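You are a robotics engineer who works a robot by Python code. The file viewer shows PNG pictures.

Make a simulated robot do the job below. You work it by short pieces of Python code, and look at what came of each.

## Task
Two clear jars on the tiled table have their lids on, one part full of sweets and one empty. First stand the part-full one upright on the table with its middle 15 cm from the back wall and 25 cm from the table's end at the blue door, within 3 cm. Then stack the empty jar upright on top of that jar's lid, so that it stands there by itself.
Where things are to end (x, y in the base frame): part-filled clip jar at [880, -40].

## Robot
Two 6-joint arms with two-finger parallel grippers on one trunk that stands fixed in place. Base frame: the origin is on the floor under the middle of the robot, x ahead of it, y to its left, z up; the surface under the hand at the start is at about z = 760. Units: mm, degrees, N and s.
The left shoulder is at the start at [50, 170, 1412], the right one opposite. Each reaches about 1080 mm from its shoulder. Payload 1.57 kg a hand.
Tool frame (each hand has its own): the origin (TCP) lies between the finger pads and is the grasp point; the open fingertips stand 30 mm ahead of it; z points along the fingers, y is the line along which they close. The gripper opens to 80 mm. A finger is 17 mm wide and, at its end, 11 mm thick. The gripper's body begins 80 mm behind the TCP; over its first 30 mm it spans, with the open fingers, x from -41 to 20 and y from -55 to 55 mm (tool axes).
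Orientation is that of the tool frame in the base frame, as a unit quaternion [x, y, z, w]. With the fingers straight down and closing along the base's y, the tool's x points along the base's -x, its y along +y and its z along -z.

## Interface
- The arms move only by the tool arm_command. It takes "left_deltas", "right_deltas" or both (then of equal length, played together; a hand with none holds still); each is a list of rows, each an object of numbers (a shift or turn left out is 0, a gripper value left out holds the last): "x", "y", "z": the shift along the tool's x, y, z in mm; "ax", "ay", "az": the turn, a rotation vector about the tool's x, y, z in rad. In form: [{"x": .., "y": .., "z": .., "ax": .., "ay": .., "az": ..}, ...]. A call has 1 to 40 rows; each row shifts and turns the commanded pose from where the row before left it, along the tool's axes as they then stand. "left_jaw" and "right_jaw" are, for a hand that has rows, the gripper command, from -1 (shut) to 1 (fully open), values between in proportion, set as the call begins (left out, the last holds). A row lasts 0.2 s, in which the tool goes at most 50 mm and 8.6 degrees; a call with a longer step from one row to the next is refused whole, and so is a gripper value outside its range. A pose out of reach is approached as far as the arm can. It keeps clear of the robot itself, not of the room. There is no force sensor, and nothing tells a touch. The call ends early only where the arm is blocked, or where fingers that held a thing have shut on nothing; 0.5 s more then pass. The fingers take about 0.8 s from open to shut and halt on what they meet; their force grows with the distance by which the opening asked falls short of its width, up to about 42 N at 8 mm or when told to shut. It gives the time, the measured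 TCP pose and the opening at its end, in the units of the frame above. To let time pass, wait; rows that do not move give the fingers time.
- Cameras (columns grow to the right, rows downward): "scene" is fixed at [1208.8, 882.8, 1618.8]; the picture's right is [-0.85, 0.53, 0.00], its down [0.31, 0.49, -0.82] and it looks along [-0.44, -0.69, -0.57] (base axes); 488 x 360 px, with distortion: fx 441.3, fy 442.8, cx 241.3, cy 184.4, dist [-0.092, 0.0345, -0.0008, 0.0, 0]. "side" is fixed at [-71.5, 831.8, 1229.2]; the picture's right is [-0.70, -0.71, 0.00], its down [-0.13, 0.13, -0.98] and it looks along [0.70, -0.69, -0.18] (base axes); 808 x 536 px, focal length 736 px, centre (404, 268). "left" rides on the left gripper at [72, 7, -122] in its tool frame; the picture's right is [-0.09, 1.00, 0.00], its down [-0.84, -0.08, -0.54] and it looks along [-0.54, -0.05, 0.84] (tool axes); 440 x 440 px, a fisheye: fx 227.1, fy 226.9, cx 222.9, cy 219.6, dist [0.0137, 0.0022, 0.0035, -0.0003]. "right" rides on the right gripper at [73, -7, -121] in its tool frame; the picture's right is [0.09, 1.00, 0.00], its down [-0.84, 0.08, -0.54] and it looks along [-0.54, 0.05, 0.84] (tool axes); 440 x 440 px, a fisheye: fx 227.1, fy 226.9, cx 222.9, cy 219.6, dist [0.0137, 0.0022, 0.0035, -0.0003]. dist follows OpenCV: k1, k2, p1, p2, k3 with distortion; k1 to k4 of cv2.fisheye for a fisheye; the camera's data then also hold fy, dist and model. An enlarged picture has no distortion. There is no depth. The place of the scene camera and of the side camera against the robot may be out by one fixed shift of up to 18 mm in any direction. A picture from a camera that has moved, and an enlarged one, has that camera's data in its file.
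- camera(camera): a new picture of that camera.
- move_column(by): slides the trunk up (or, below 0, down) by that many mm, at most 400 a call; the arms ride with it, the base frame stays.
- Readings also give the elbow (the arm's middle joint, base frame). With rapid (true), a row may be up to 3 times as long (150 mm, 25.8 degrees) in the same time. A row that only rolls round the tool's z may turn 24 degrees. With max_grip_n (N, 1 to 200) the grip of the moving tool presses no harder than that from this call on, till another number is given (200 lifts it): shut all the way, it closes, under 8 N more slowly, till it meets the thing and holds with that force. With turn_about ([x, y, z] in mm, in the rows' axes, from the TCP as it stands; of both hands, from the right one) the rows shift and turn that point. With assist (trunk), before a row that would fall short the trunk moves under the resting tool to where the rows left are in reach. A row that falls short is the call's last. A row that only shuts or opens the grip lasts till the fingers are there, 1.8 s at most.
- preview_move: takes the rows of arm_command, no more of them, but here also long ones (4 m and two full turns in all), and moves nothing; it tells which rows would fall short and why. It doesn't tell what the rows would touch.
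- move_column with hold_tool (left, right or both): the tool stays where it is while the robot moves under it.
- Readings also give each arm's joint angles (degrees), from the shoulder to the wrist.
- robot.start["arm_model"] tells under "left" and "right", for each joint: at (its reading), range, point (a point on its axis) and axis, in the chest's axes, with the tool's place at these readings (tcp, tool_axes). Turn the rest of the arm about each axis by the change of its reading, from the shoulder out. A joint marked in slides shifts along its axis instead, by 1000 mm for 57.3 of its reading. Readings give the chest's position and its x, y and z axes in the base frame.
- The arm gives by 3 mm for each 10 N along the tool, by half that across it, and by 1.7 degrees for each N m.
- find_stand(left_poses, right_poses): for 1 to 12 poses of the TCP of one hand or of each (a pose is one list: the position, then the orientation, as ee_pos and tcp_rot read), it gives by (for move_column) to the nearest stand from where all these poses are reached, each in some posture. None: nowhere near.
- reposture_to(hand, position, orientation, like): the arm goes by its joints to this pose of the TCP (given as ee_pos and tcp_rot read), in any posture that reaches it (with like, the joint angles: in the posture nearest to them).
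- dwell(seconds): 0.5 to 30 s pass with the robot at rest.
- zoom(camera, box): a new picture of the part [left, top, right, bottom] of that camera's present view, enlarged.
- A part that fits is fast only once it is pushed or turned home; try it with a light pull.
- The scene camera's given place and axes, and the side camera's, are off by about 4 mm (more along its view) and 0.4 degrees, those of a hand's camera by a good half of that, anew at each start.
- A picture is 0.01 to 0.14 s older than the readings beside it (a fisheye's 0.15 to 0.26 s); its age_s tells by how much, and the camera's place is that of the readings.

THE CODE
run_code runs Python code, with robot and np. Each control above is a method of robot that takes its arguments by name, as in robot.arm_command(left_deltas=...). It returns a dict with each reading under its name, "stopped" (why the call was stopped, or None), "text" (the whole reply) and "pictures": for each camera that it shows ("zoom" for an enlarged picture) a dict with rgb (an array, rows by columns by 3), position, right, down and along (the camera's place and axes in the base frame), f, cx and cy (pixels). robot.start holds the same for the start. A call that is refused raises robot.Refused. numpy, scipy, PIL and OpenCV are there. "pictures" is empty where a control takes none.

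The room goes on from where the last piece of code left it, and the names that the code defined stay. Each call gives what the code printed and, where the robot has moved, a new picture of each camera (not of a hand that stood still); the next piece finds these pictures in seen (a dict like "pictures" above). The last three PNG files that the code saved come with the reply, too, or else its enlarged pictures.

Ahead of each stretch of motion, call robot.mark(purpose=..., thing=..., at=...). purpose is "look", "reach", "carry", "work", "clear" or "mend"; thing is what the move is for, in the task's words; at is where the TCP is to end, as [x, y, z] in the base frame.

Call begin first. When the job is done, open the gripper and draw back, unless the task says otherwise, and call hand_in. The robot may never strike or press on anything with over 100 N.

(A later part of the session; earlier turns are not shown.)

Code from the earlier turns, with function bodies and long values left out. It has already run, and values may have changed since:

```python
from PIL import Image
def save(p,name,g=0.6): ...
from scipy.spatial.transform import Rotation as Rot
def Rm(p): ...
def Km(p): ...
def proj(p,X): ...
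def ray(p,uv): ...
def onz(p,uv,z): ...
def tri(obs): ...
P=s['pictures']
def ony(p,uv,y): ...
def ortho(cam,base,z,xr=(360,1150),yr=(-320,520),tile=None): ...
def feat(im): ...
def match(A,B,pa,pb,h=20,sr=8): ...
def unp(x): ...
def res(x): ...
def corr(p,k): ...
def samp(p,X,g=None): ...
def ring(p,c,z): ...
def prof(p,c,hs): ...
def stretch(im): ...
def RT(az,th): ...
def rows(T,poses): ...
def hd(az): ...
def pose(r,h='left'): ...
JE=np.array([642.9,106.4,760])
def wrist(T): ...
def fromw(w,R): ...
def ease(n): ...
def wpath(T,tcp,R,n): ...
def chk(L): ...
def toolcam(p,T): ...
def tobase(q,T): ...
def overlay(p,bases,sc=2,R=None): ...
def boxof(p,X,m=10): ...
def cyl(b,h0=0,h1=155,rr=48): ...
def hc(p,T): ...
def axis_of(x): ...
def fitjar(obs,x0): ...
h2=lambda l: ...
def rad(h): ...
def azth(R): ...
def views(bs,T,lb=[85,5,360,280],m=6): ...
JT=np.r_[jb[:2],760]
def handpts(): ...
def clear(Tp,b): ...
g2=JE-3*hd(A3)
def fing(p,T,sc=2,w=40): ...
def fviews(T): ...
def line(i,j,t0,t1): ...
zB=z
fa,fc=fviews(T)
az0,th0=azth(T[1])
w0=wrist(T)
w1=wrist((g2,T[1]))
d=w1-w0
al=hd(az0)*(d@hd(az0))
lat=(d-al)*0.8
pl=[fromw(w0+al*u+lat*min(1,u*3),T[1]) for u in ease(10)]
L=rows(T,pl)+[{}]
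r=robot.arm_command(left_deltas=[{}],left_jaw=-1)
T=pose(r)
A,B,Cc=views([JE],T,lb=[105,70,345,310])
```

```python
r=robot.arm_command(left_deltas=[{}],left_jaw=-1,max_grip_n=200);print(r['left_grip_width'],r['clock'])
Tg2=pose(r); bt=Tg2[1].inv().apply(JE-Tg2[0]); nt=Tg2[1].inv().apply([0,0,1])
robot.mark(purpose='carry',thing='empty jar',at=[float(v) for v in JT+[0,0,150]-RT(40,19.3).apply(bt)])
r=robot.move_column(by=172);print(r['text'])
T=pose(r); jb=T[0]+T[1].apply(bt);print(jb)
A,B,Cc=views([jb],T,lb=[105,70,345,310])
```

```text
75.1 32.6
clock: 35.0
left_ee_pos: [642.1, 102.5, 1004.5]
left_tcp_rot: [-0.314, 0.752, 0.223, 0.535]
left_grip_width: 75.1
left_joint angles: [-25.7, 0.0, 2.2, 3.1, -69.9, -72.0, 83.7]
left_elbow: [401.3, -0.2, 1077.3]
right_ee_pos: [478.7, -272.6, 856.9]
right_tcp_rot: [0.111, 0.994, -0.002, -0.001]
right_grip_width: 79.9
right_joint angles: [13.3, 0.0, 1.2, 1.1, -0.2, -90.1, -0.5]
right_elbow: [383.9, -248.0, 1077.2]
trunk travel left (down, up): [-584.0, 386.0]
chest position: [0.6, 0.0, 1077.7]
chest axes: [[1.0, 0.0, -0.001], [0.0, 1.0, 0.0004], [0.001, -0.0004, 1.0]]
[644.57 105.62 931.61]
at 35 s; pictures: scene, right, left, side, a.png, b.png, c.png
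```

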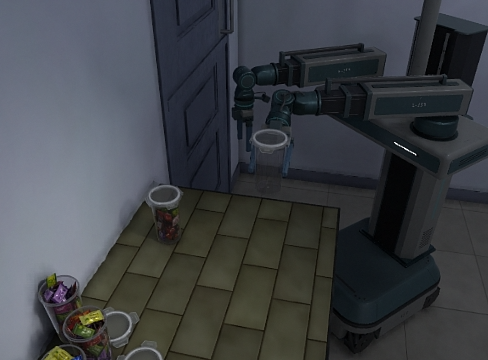

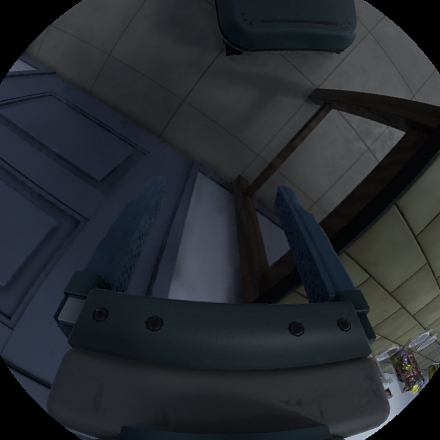

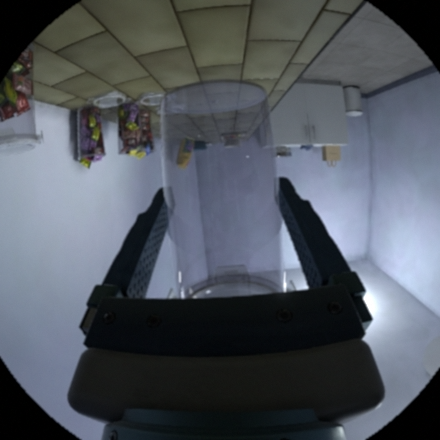

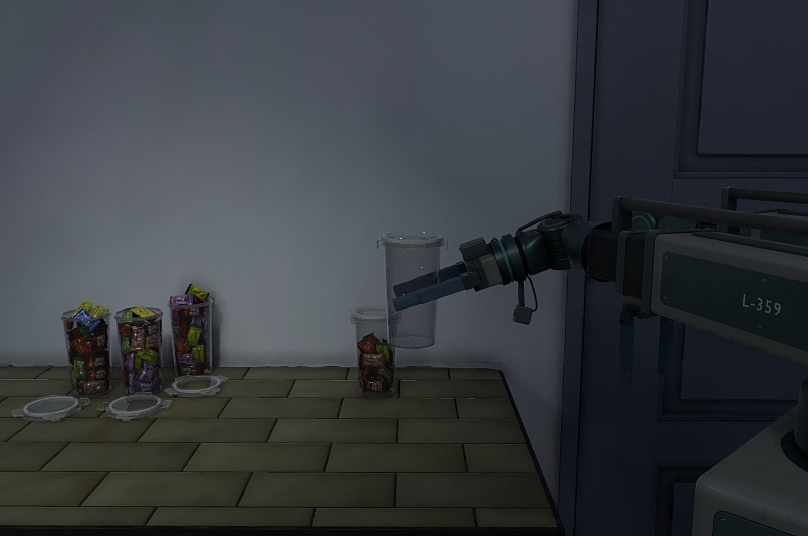

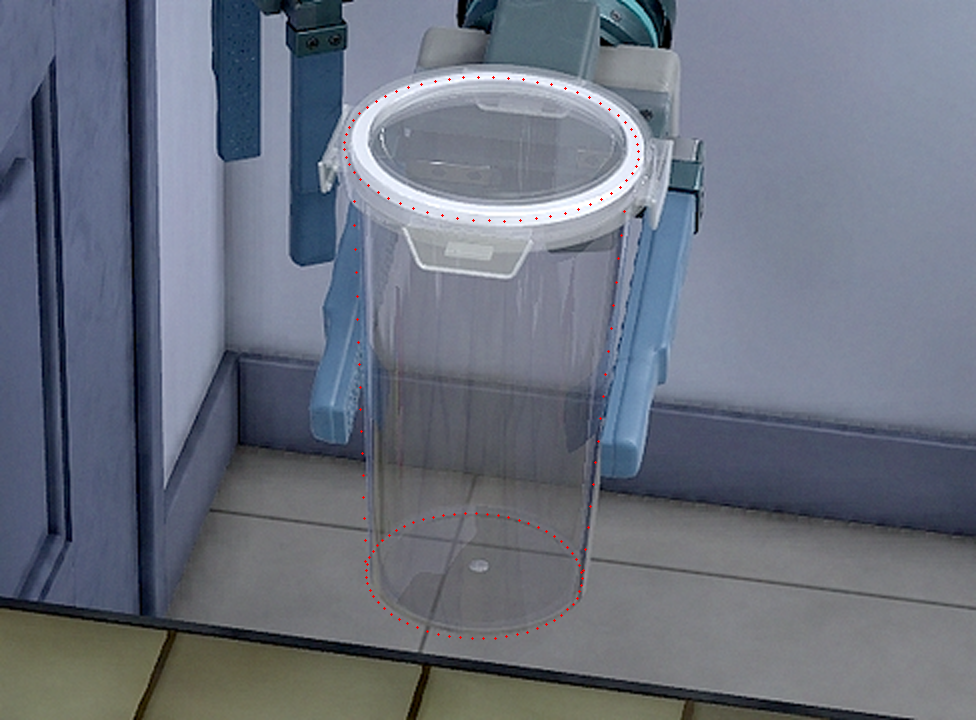

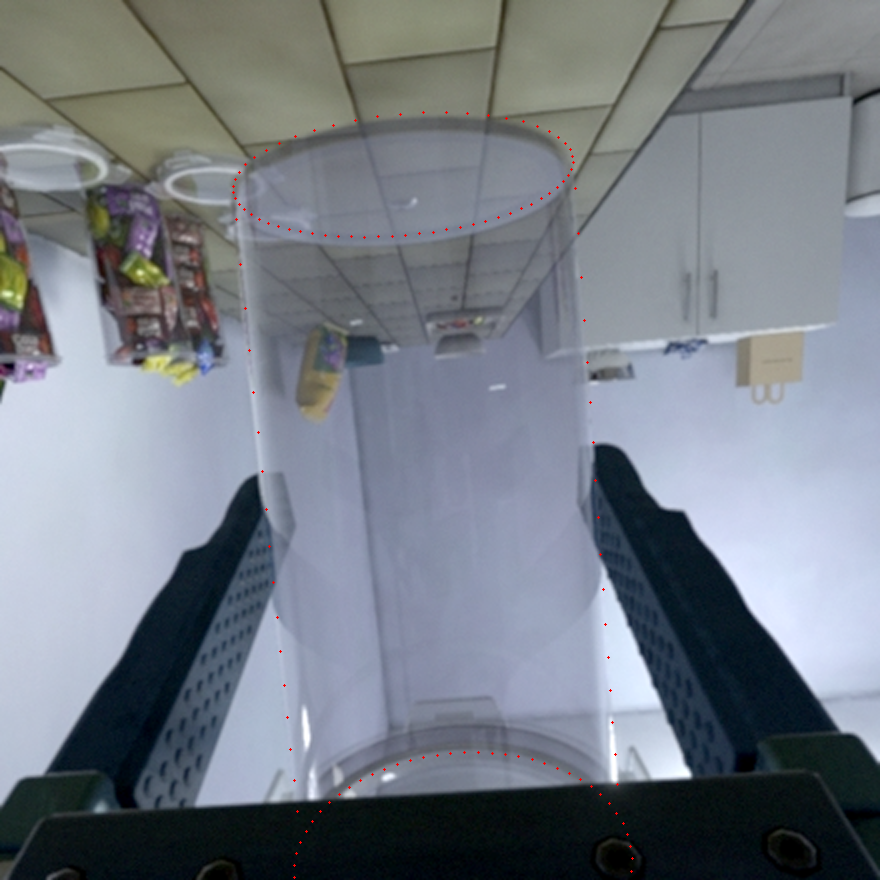

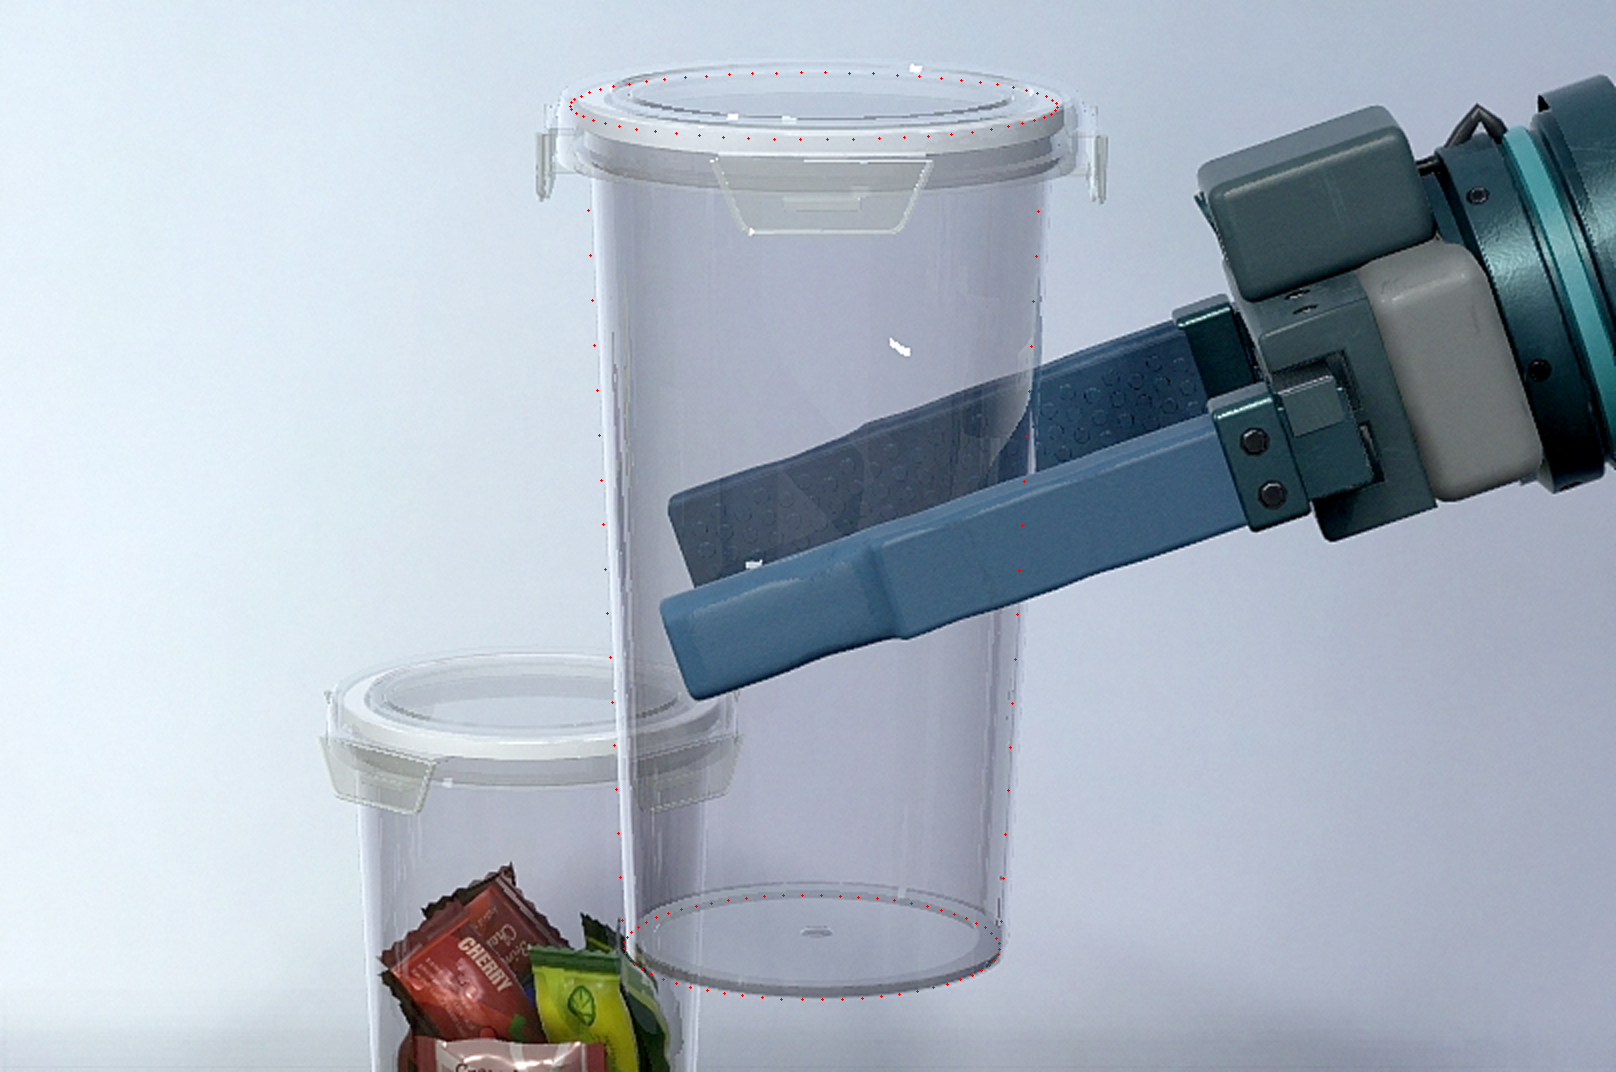

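```python
zs=corr(robot.zoom(camera='scene',box=boxof(corr(P['scene'],'scene'),cyl(JT,140),5))['pictures']['zoom'],'scene');print(ring(zs,JT[:2],911.3))
az0,th0=azth(T[1]); w0=wrist(T); w0[:2]=(w0[:2]+2*wrist(Tg2)[:2])/3; Ts=fromw(w0,RT(az0,th0))
A4=25; R4=Rot.from_euler('z',A4-az0,degrees=True)*T[1]
w1=JT-R4.apply(bt+[0,0,220]); w1[2]=w0[2]
pl=[fromw(w0+(w1-w0)*u,RT(az0+(A4-az0)*u,th0)) for u in ease(14)]
L=rows(Ts,pl)+[{},{}]; pv=robot.preview_move(left_deltas=L)['text'];print(w1,chk(L),pv,min(clear(p_,JT) for p_ in pl))
if pv.startswith('every'):
    r=robot.arm_command(left_deltas=L);print(r['text'])
T=pose(r); jb=T[0]+T[1].apply(bt);print(jb,T[1].apply(nt))
def views2(bs,T,X,lb):
    a=corr(robot.zoom(camera='scene',box=boxof(corr(P['scene'],'scene'),X,4))['pictures']['zoom'],'scene')
    b=hc(robot.zoom(camera='left',box=lb)['pictures']['zoom'],T)
    c=corr(robot.zoom(camera='side',box=boxof(corr(P['side'],'side'),X,4))['pictures']['zoom'],'side')
    for n,z in zip('abc',(a,b,c)): Image.fromarray(overlay(z,bs)).save(n+'.png')
    return a,b,c
A,B,Cc=views2([JT,np.r_[JT[:2],jb[2]]],T,cyl(JT,125,205),[130,10,300,180])
```

```text
(array([880.01, -41.56]), np.float64(37.38505104993608), np.float64(44.02372231402694))
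Traceback (most recent call last):
  File "code29", line 7, in <module>
    L=rows(Ts,pl)+[{},{}]; pv=robot.preview_move(left_deltas=L)['text'];print(w1,chk(L),pv,min(clear(p_,JT) for p_ in pl))
                                                                                 ~~~^^^
  File "code9", line 13, in chk
    def chk(L): return max(np.linalg.norm([r['x'],r['y'],r['z']]) for r in L),max(np.degrees(np.linalg.norm([r['ax'],r['ay'],r['az']])) for r in L)
                       ~~~^^^^^^^^^^^^^^^^^^^^^^^^^^^^^^^^^^^^^^^^^^^^^^^^^^^
  File "code9", line 13, in <genexpr>
    def chk(L): return max(np.linalg.norm([r['x'],r['y'],r['z']]) for r in L),max(np.degrees(np.linalg.norm([r['ax'],r['ay'],r['az']])) for r in L)
                                           ~^^^^^
KeyError: 'x'
at 35 s; pictures: scene, side, 150_zoom.png
```

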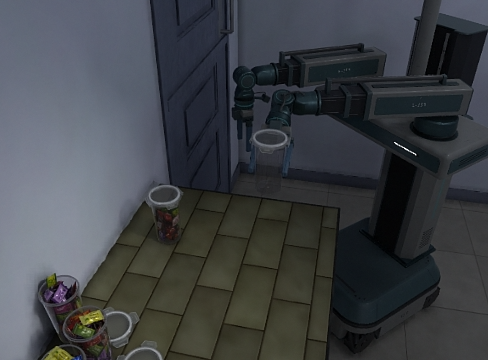

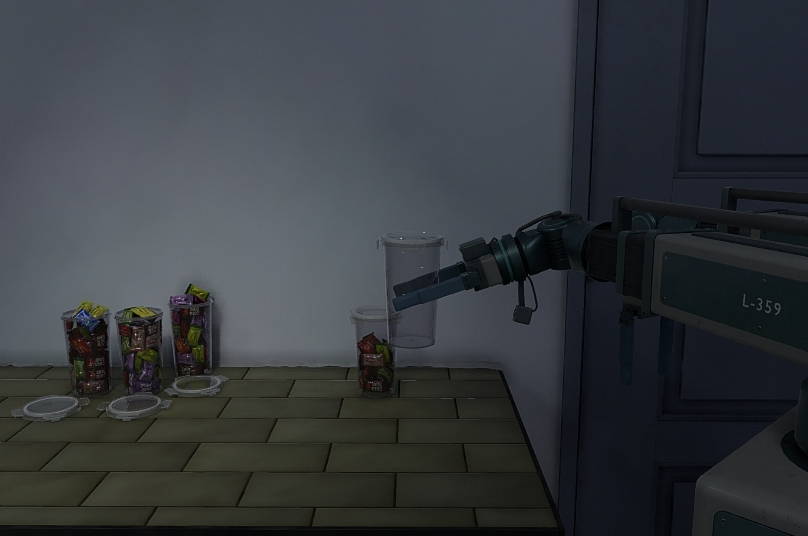

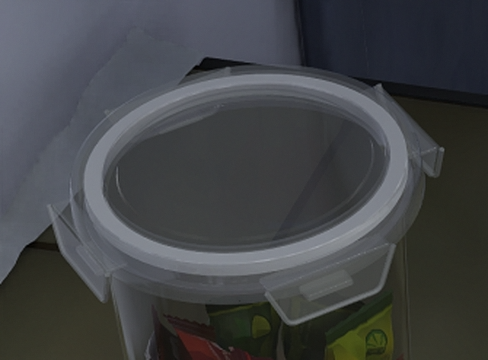

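```python
print(w1,chk(L[:-2]),pv,min(clear(p_,JT) for p_ in pl))
if pv.startswith('every'):
    r=robot.arm_command(left_deltas=L);print(r['text'])
T=pose(r); jb=T[0]+T[1].apply(bt);print(jb,T[1].apply(nt))
def views2(bs,T,X,lb):
    a=corr(robot.zoom(camera='scene',box=boxof(corr(P['scene'],'scene'),X,4))['pictures']['zoom'],'scene')
    b=hc(robot.zoom(camera='left',box=lb)['pictures']['zoom'],T)
    c=corr(robot.zoom(camera='side',box=boxof(corr(P['side'],'side'),X,4))['pictures']['zoom'],'side')
    for n,z in zip('abc',(a,b,c)): Image.fromarray(overlay(z,bs)).save(n+'.png')
    return a,b,c
A,B,Cc=views2([JT,np.r_[JT[:2],jb[2]]],T,cyl(JT,125,205),[130,10,300,180])
```

```text
[ 688.22 -131.   1076.69] (np.float64(30.976421243628597), np.float64(2.257541678912936)) every row is in reach 72.62676959898829
clock: 38.5
left_ee_pos: [877.5, -42.4, 1004.9]
left_tcp_rot: [-0.175, 0.795, 0.123, 0.568]
left_grip_width: 75.1
left_joint angles: [-25.3, 0.0, 8.3, 9.1, -66.0, -52.5, 75.0]
left_elbow: [595.3, -87.1, 1079.2]
right_ee_pos: [478.7, -272.8, 856.7]
right_tcp_rot: [0.111, 0.994, -0.002, -0.001]
right_grip_width: 79.9
right_joint angles: [13.3, 0.0, 1.1, 1.1, -0.1, -90.1, -0.5]
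right_elbow: [378.9, -246.2, 1077.8]
left joints allow a turn about the tool's z of: [240.0, -90.0]
trunk travel left (down, up): [-584.0, 386.0]
chest position: [0.9, -0.1, 1077.7]
chest axes: [[1.0, 0.0, -0.0013], [0.0, 1.0, 0.0006], [0.0013, -0.0006, 1.0]]
[881.22 -40.42 932.02] [-0.01  0.    1.  ]
at 38 s; pictures: scene, left, side, a.png, b.png, c.png
```

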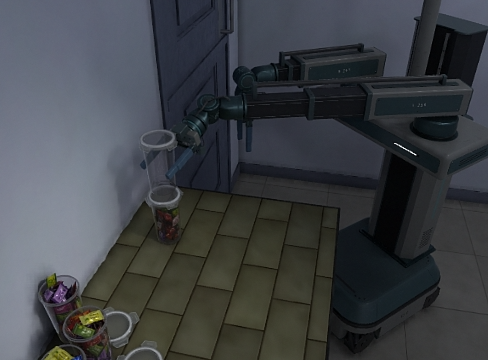

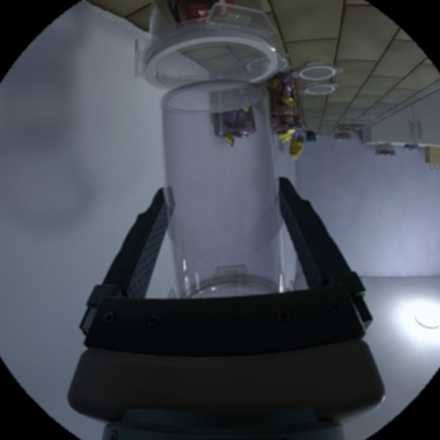

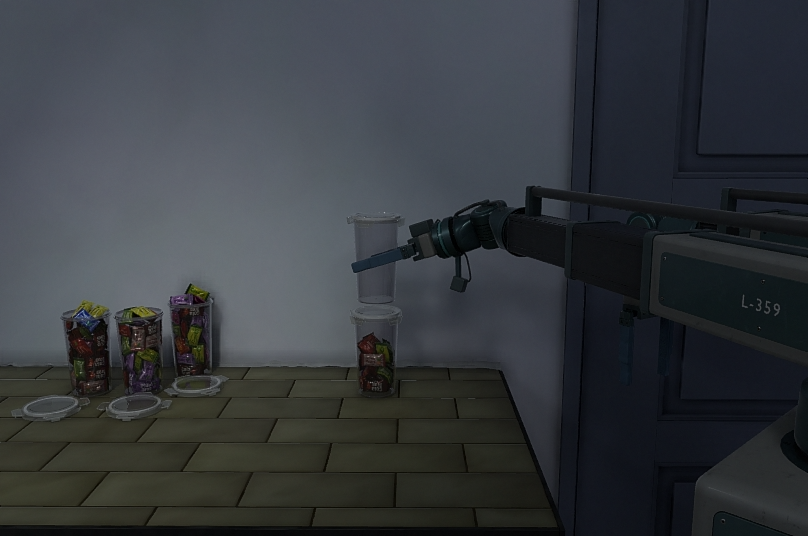

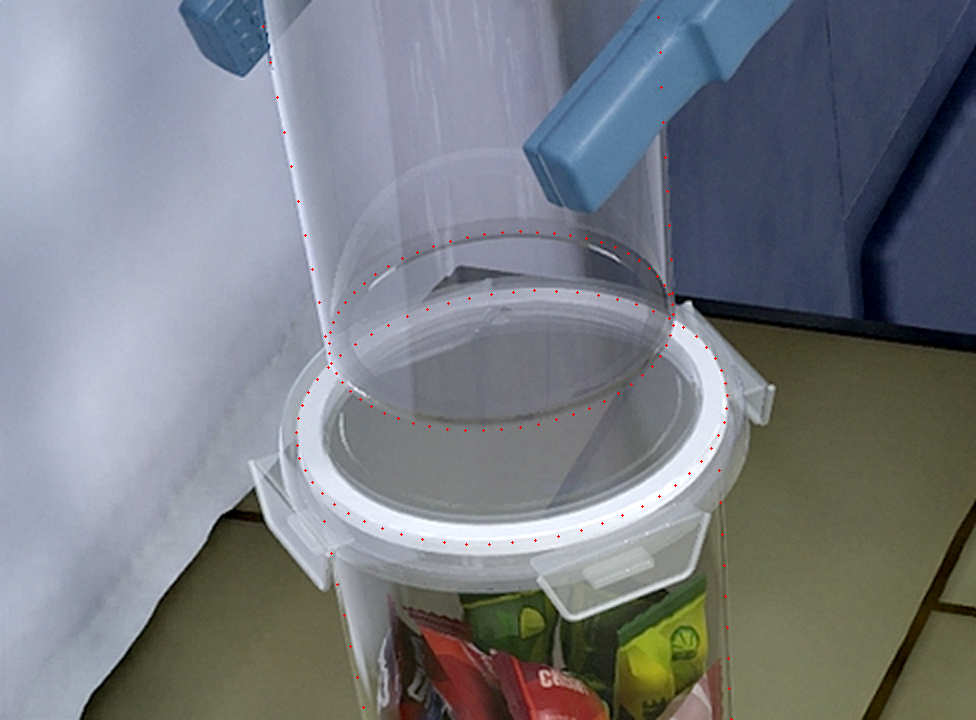

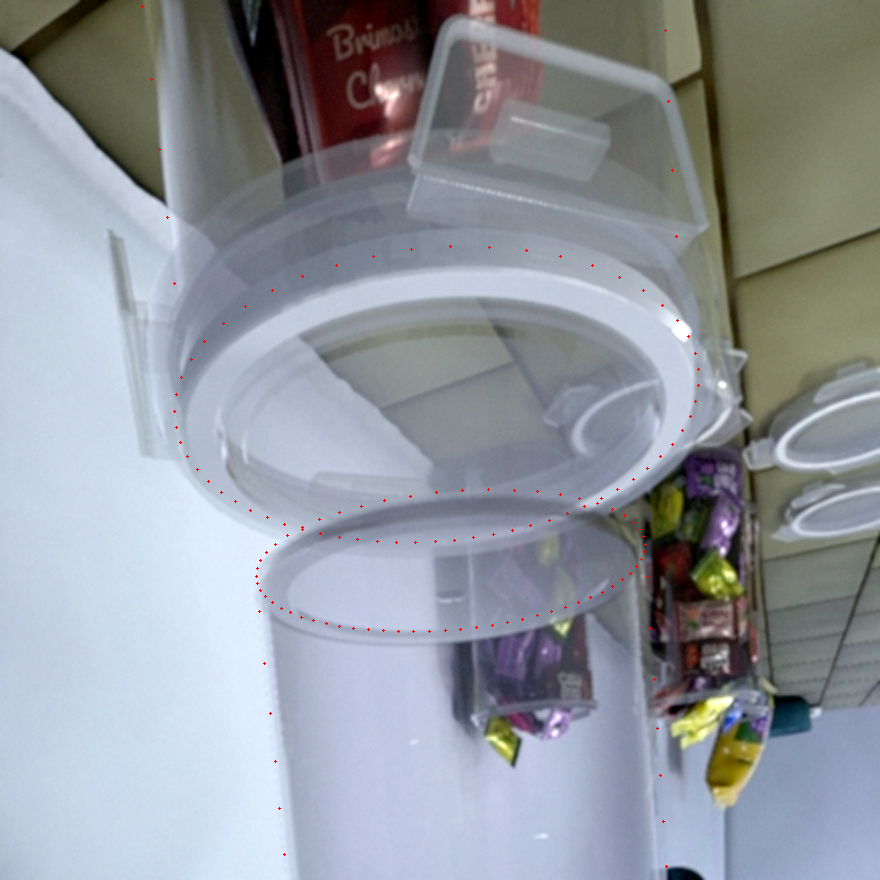

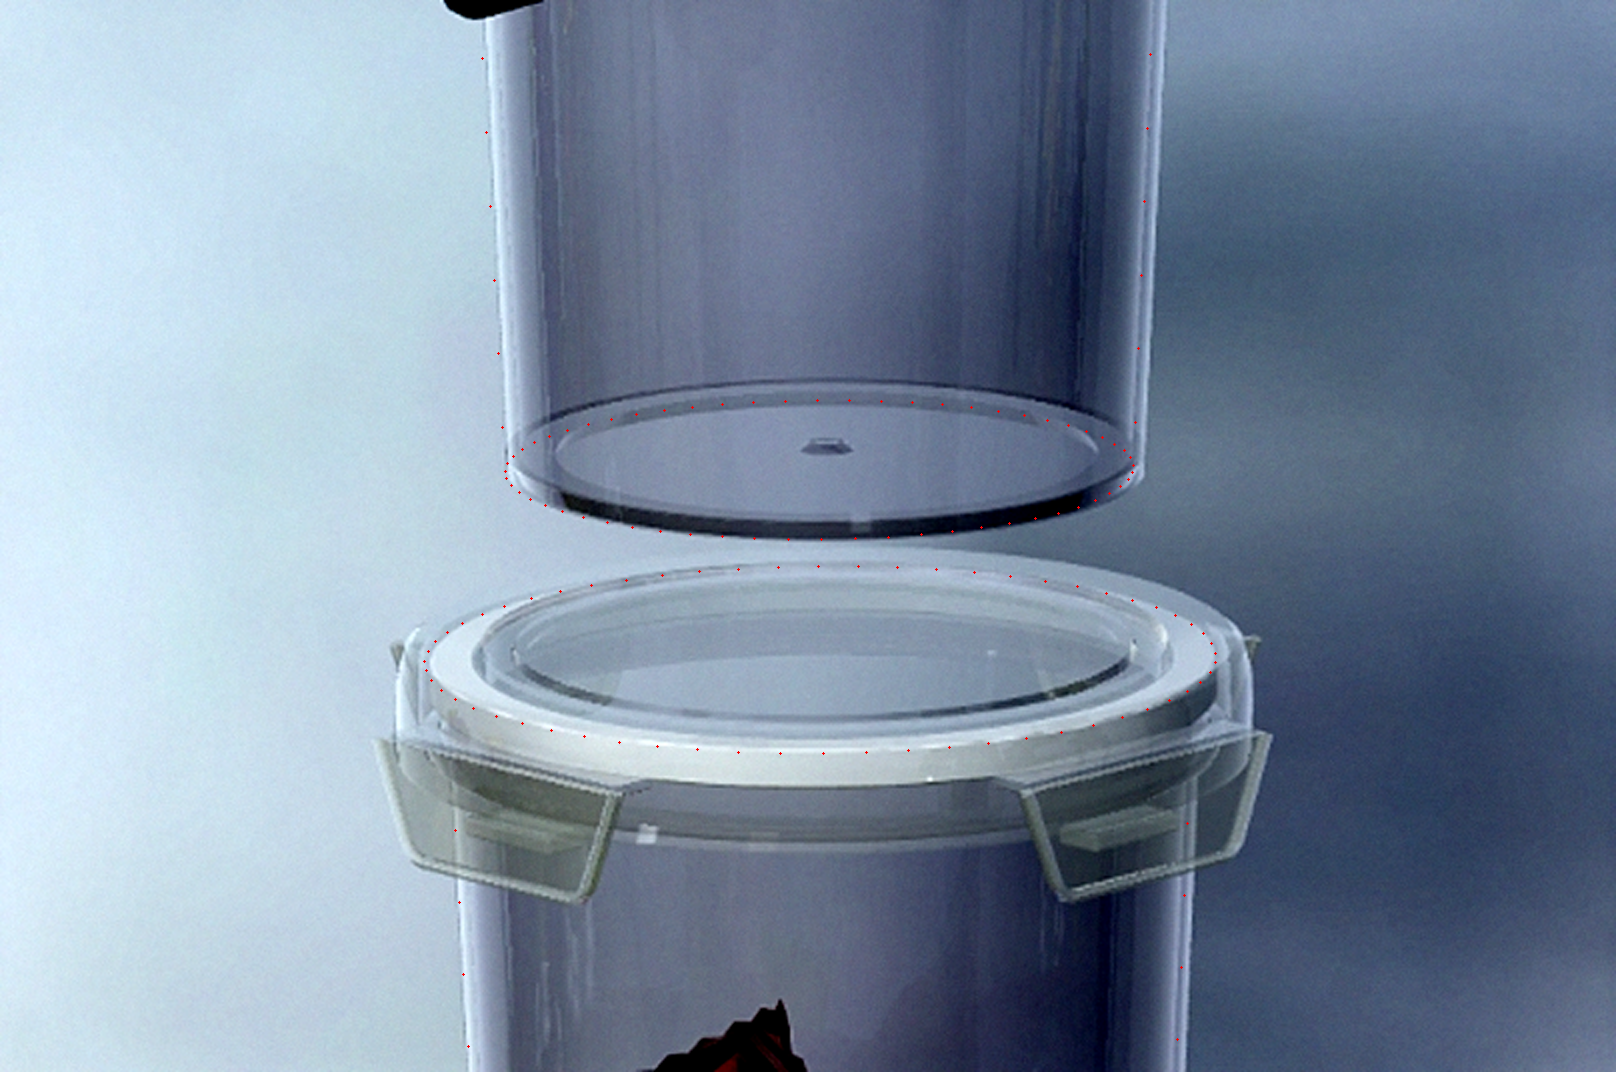

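```python
A0,B0,C0=A,B,Cc
r=robot.move_column(by=-20.5);print(r['text'])
T=pose(r); jb=T[0]+T[1].apply(bt);print(jb,T[1].apply(nt))
A,B,Cc=views2([JT,np.r_[JT[:2],911.5]],T,cyl(JT,125,205),[130,10,300,180])
```

```text
clock: 39.4
left_ee_pos: [876.1, -42.8, 986.4]
left_tcp_rot: [-0.174, 0.794, 0.124, 0.57]
left_grip_width: 75.1
left_joint angles: [-25.3, 0.0, 8.3, 9.1, -66.1, -52.5, 75.1]
left_elbow: [596.8, -88.6, 1059.1]
right_ee_pos: [478.3, -271.8, 836.9]
right_tcp_rot: [0.111, 0.994, -0.002, -0.001]
right_grip_width: 79.9
right_joint angles: [13.4, 0.0, 1.2, 1.1, -0.1, -90.1, -0.6]
right_elbow: [379.4, -249.9, 1056.6]
trunk travel left (down, up): [-563.0, 407.0]
chest position: [-0.5, -0.1, 1058.4]
chest axes: [[1.0, 0.0, -0.0005], [0.0, 1.0, 0.0006], [0.0005, -0.0006, 1.0]]
[880.09 -40.55 913.55] [-0.01 -0.    1.  ]
at 39 s; pictures: scene, right, left, side, a.png, b.png, c.png
```

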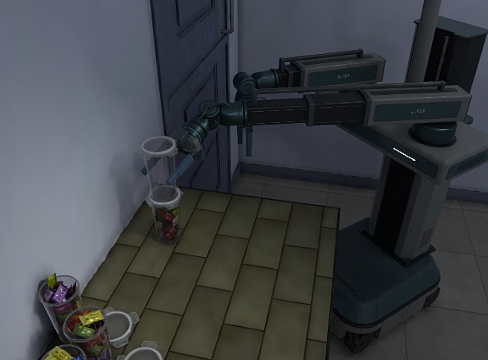

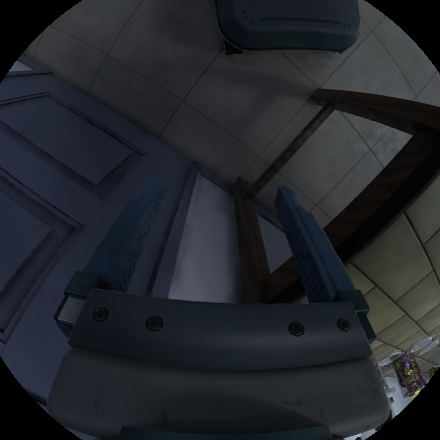

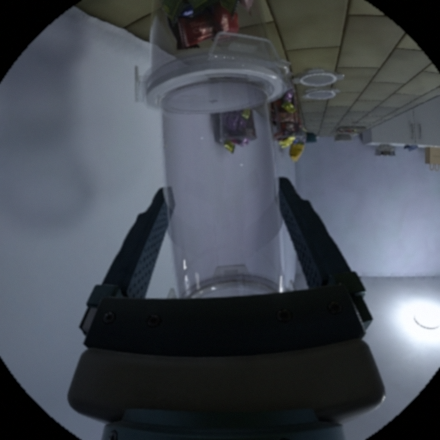

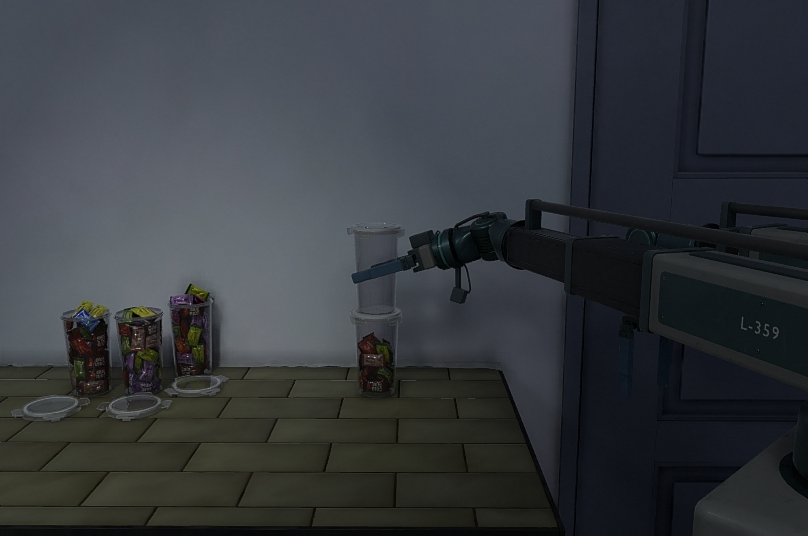

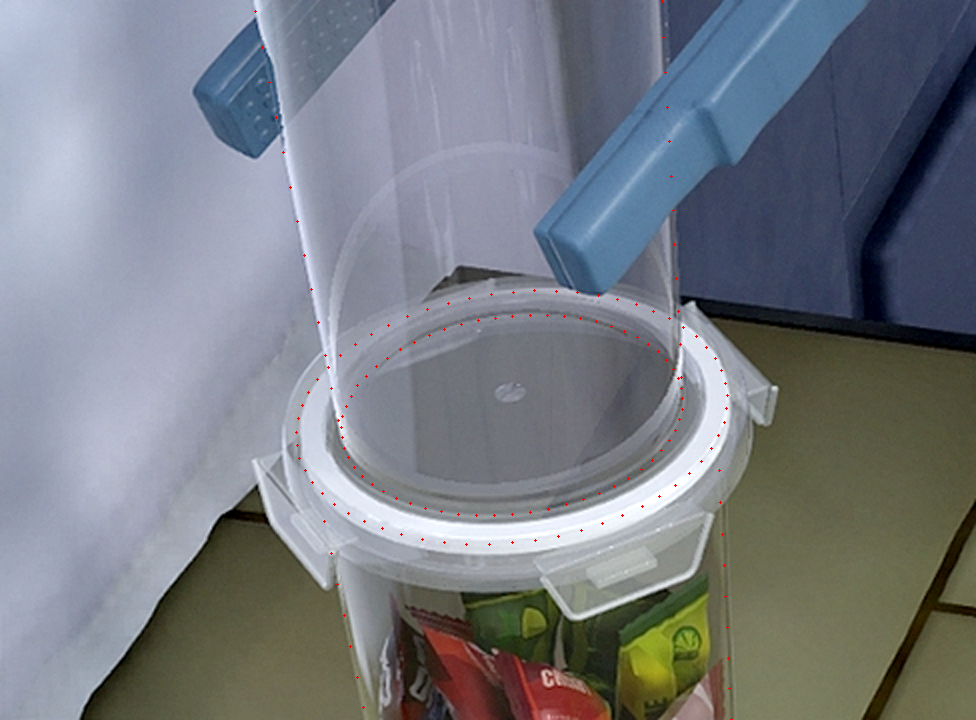

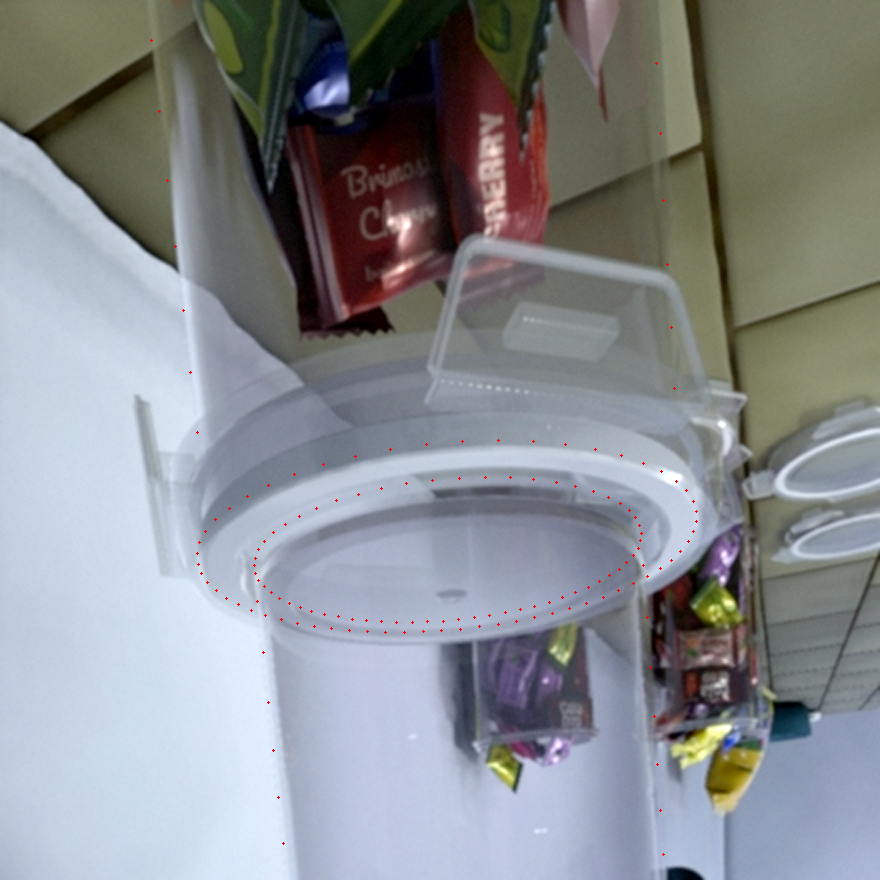

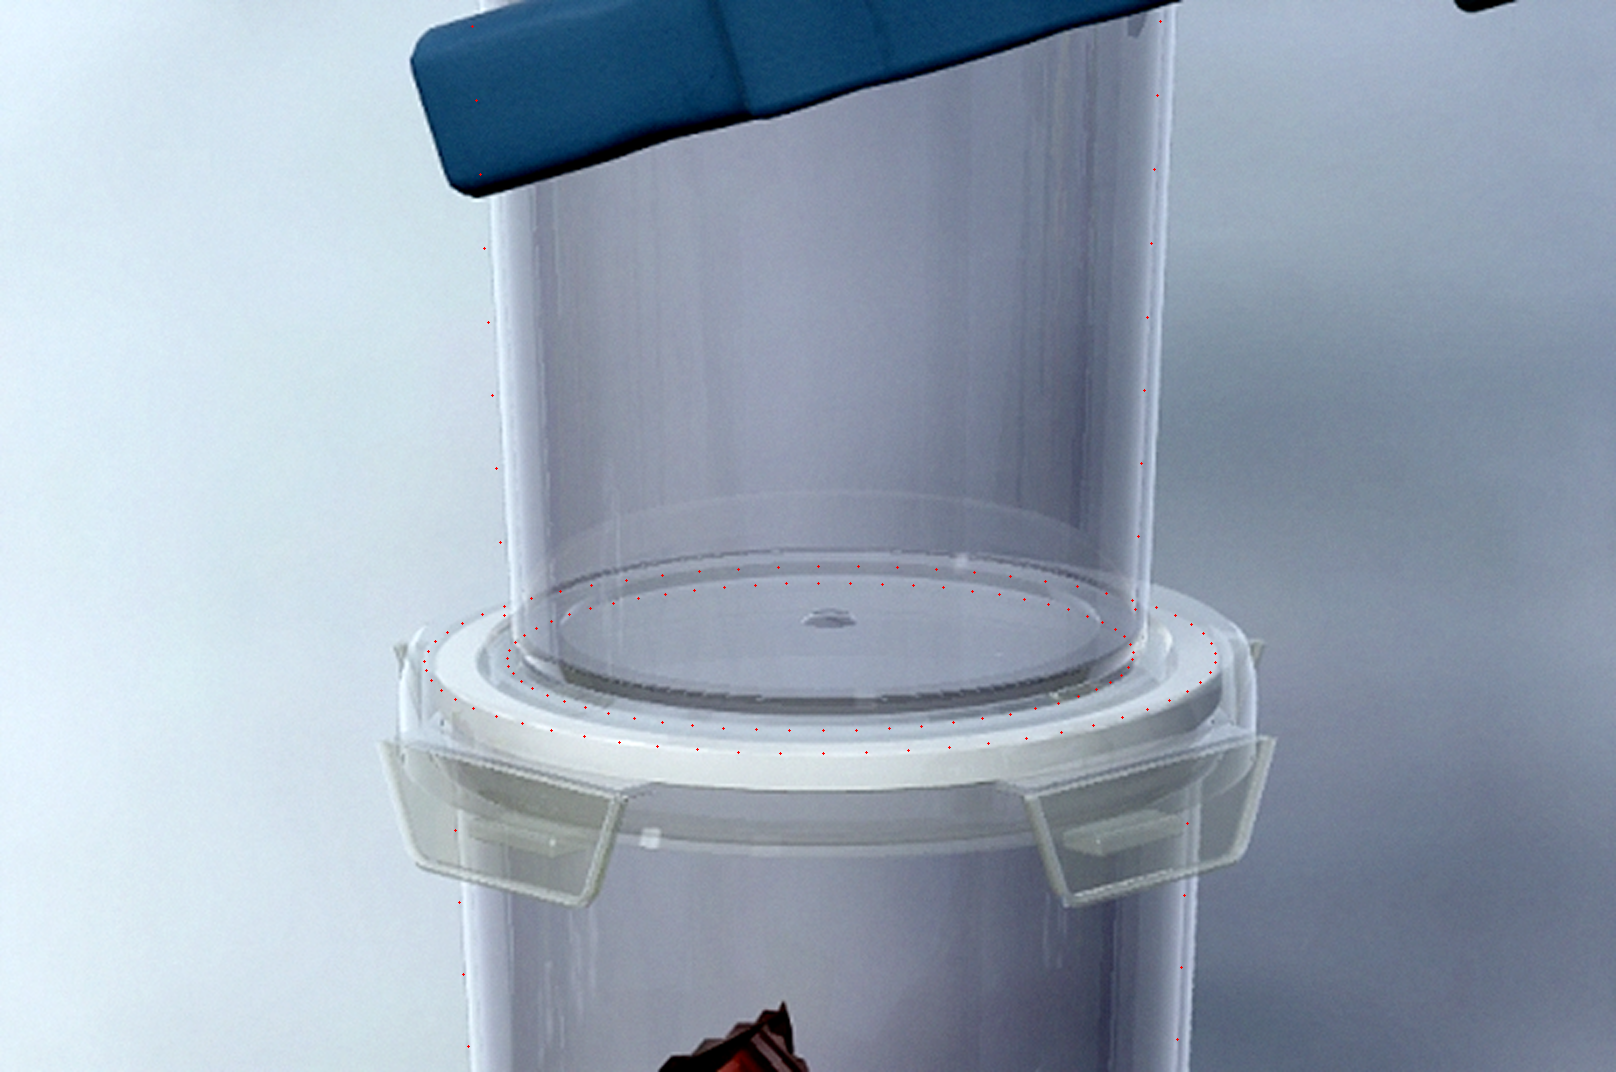

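```python
az0,th0=azth(T[1])
robot.mark(purpose='clear',thing='empty jar',at=[float(v) for v in T[0]-110*hd(az0)])
r=robot.arm_command(left_deltas=[{}],left_jaw=1);print(r['text'])
T=pose(r);print(azth(T[1]))
JS=np.r_[JT[:2],913.7]
A,B,Cc=views([JT,JS],T,lb=[95,50,345,300])
```

```text
clock: 40.2
left_ee_pos: [878.4, -43.9, 985.0]
left_tcp_rot: [-0.176, 0.796, 0.124, 0.566]
left_grip_width: 79.9
left_joint angles: [-25.2, 0.0, 8.3, 9.1, -65.9, -52.5, 74.9]
left_elbow: [596.8, -88.6, 1059.1]
right_ee_pos: [478.5, -272.4, 836.2]
right_tcp_rot: [0.111, 0.994, -0.001, -0.002]
right_grip_width: 79.9
right_joint angles: [13.4, 0.0, 1.2, 1.1, -0.1, -90.1, -0.6]
right_elbow: [383.3, -249.9, 1057.2]
left joints allow a turn about the tool's z of: [240.0, -90.0]
trunk travel left (down, up): [-563.0, 407.0]
chest position: [1.3, -0.5, 1057.1]
chest axes: [[1.0, 0.0, -0.0012], [0.0, 1.0, 0.0006], [0.0012, -0.0006, 1.0]]
(np.float64(24.825022083750493), np.float64(19.193134496326095))
at 40 s; pictures: scene, left, side, a.png, b.png, c.png
```

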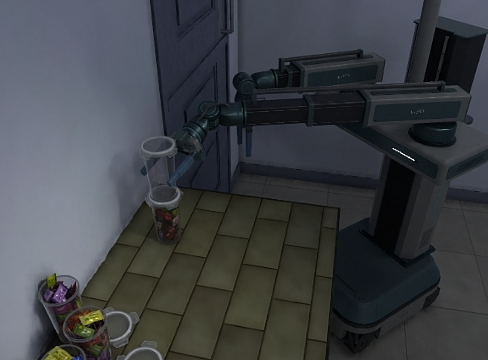

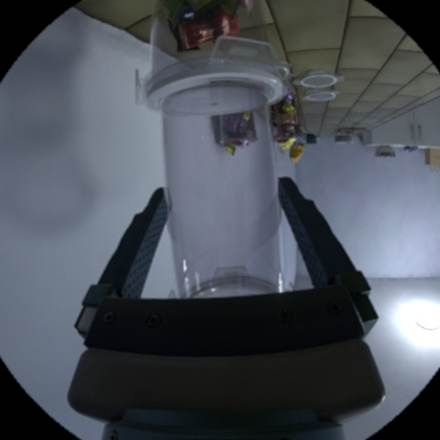

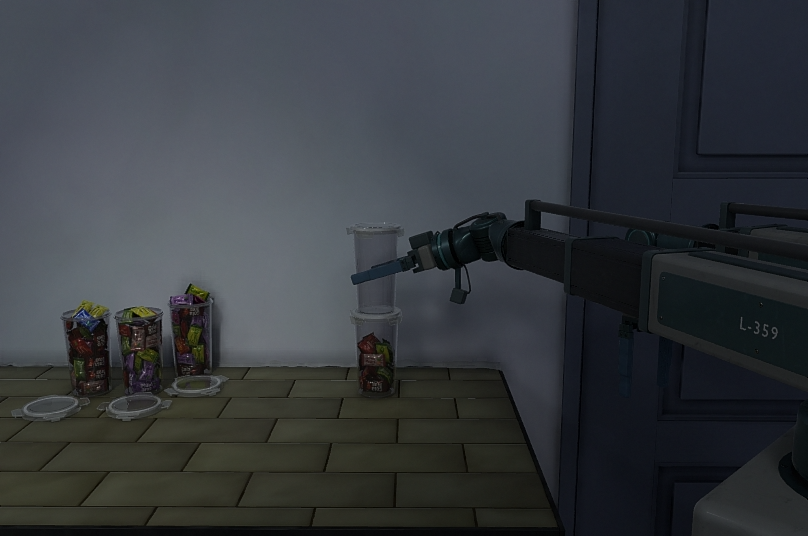

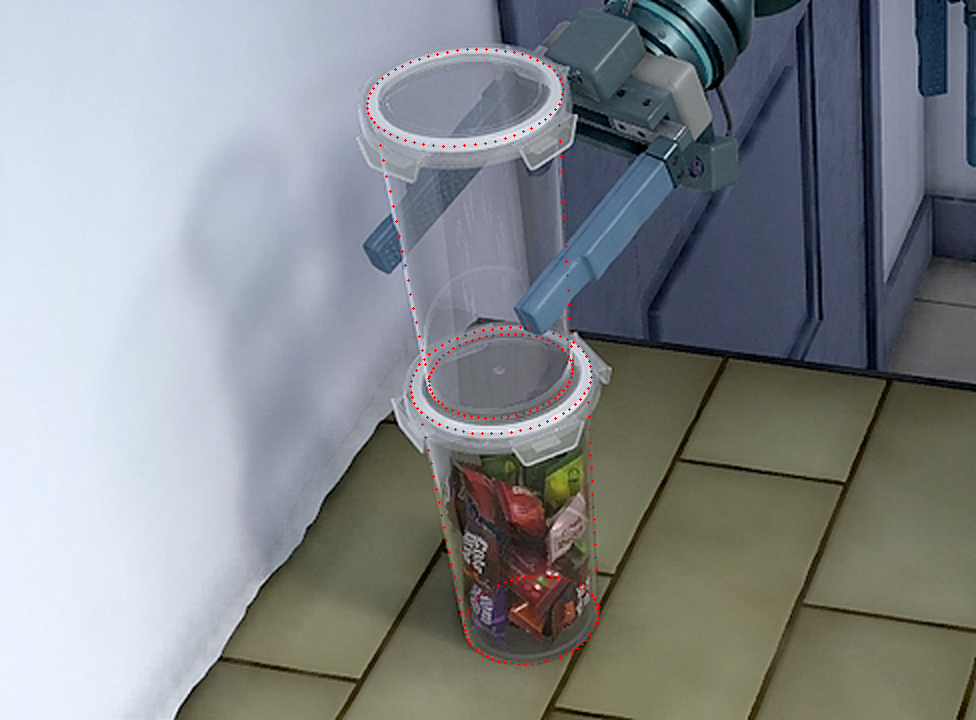

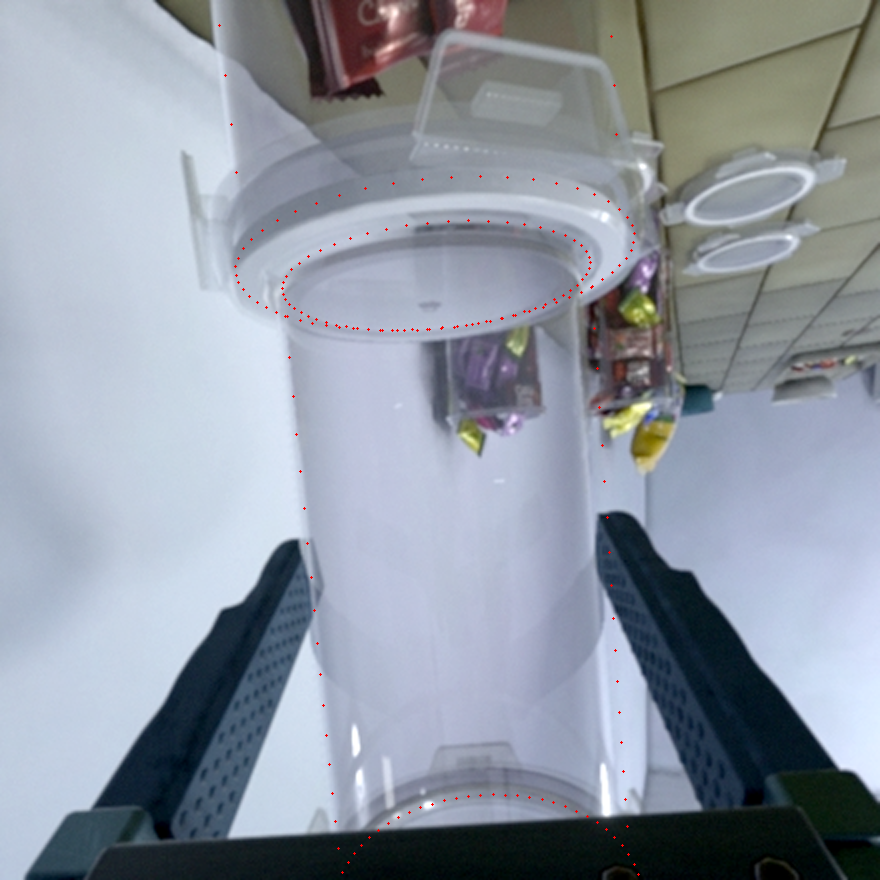

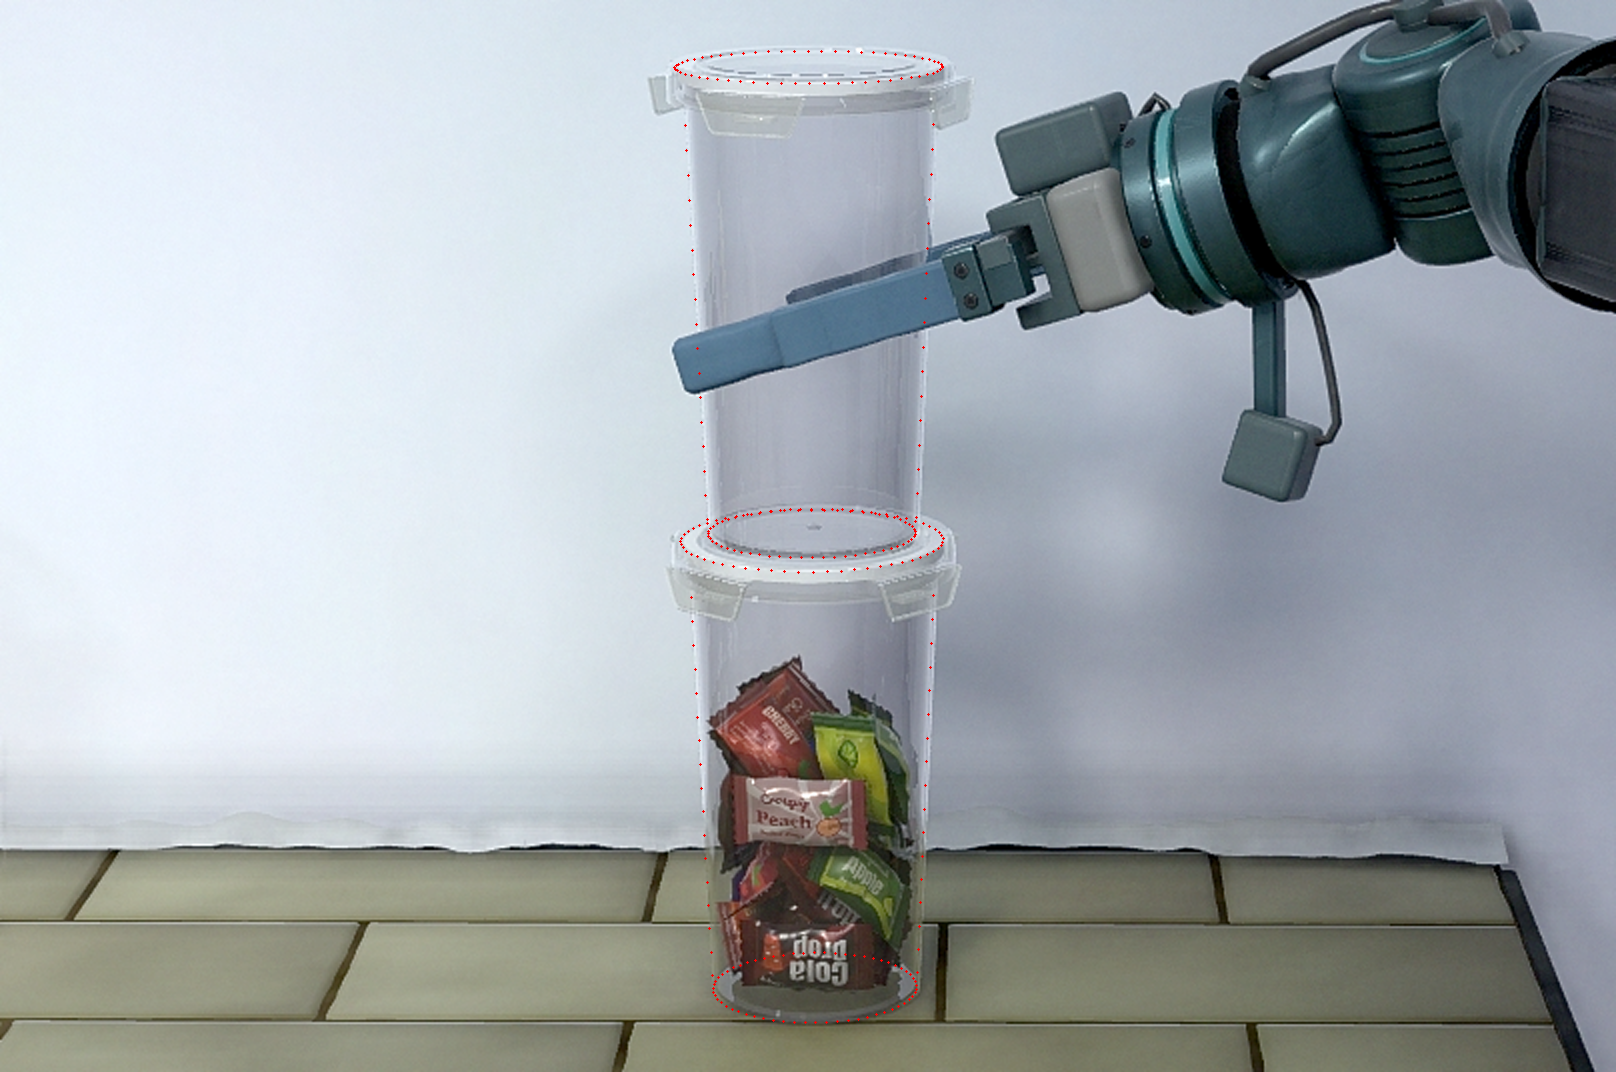

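```python
az0,th0=azth(T[1]); w0=wrist(T); Ts=fromw(w0,RT(az0,th0))
pl=[fromw(w0-125*u*hd(az0)+18*(max(0,u-.45)/.55)**2*hd(az0+90),Ts[1]) for u in ease(12)]
L=rows(Ts,pl)+[{},{}]; pv=robot.preview_move(left_deltas=L)['text'];print(pv,[round(clear(p_,JS),1) for p_ in pl],wrist(pl[-1]))
if pv.startswith('every'):
    robot.mark(purpose='clear',thing='empty jar',at=[float(v) for v in pl[-1][0]])
    r=robot.arm_command(left_deltas=L);print(r['text'])
    r=robot.dwell(seconds=1)
T=pose(r)
A,B,Cc=views([JT,JS],T,lb=[70,0,370,300])
zs=corr(robot.zoom(camera='scene',box=boxof(corr(P['scene'],'scene'),cyl(JS,140),5))['pictures']['zoom'],'scene');print('top lid',ring(zs,JT[:2],1065))
zs=corr(robot.zoom(camera='scene',box=boxof(corr(P['scene'],'scene'),cyl(JT,140),5))['pictures']['zoom'],'scene');print('lower lid',ring(zs,JT[:2],911.3))
```

```text
every row is in reach [np.float64(1.0), np.float64(1.1), np.float64(1.2), np.float64(1.4), np.float64(5.3), np.float64(14.4), np.float64(27.3), np.float64(38.0), np.float64(47.7), np.float64(55.6), np.float64(60.8), np.float64(62.6)] [ 568.82 -167.28 1057.33]
clock: 43.3
left_ee_pos: [757.5, -81.0, 985.4]
left_tcp_rot: [-0.174, 0.796, 0.124, 0.567]
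left_grip_width: 79.9
left_joint angles: [-33.1, 0.0, 5.8, 6.6, -67.9, -59.8, 78.5]
left_elbow: [484.1, -113.6, 1057.5]
right_ee_pos: [478.3, -272.4, 836.4]
right_tcp_rot: [0.111, 0.994, -0.002, -0.001]
right_grip_width: 79.9
right_joint angles: [13.4, 0.0, 1.1, 1.1, -0.1, -90.1, -0.6]
right_elbow: [383.3, -249.9, 1057.2]
left joints allow a turn about the tool's z of: [250.0, -90.0]
trunk travel left (down, up): [-563.0, 407.0]
chest position: [1.1, -0.6, 1057.2]
chest axes: [[1.0, 0.0, -0.001], [0.0, 1.0, 0.0006], [0.001, -0.0006, 1.0]]
top lid (array([880.53, -41.34]), np.float64(37.42628059042581), np.float64(44.73407106874854))
lower lid (array([880.26, -41.15]), np.float64(37.375468677719894), np.float64(43.298113362377315))
at 44 s; pictures: scene, left, side, a.png, b.png, c.png
```

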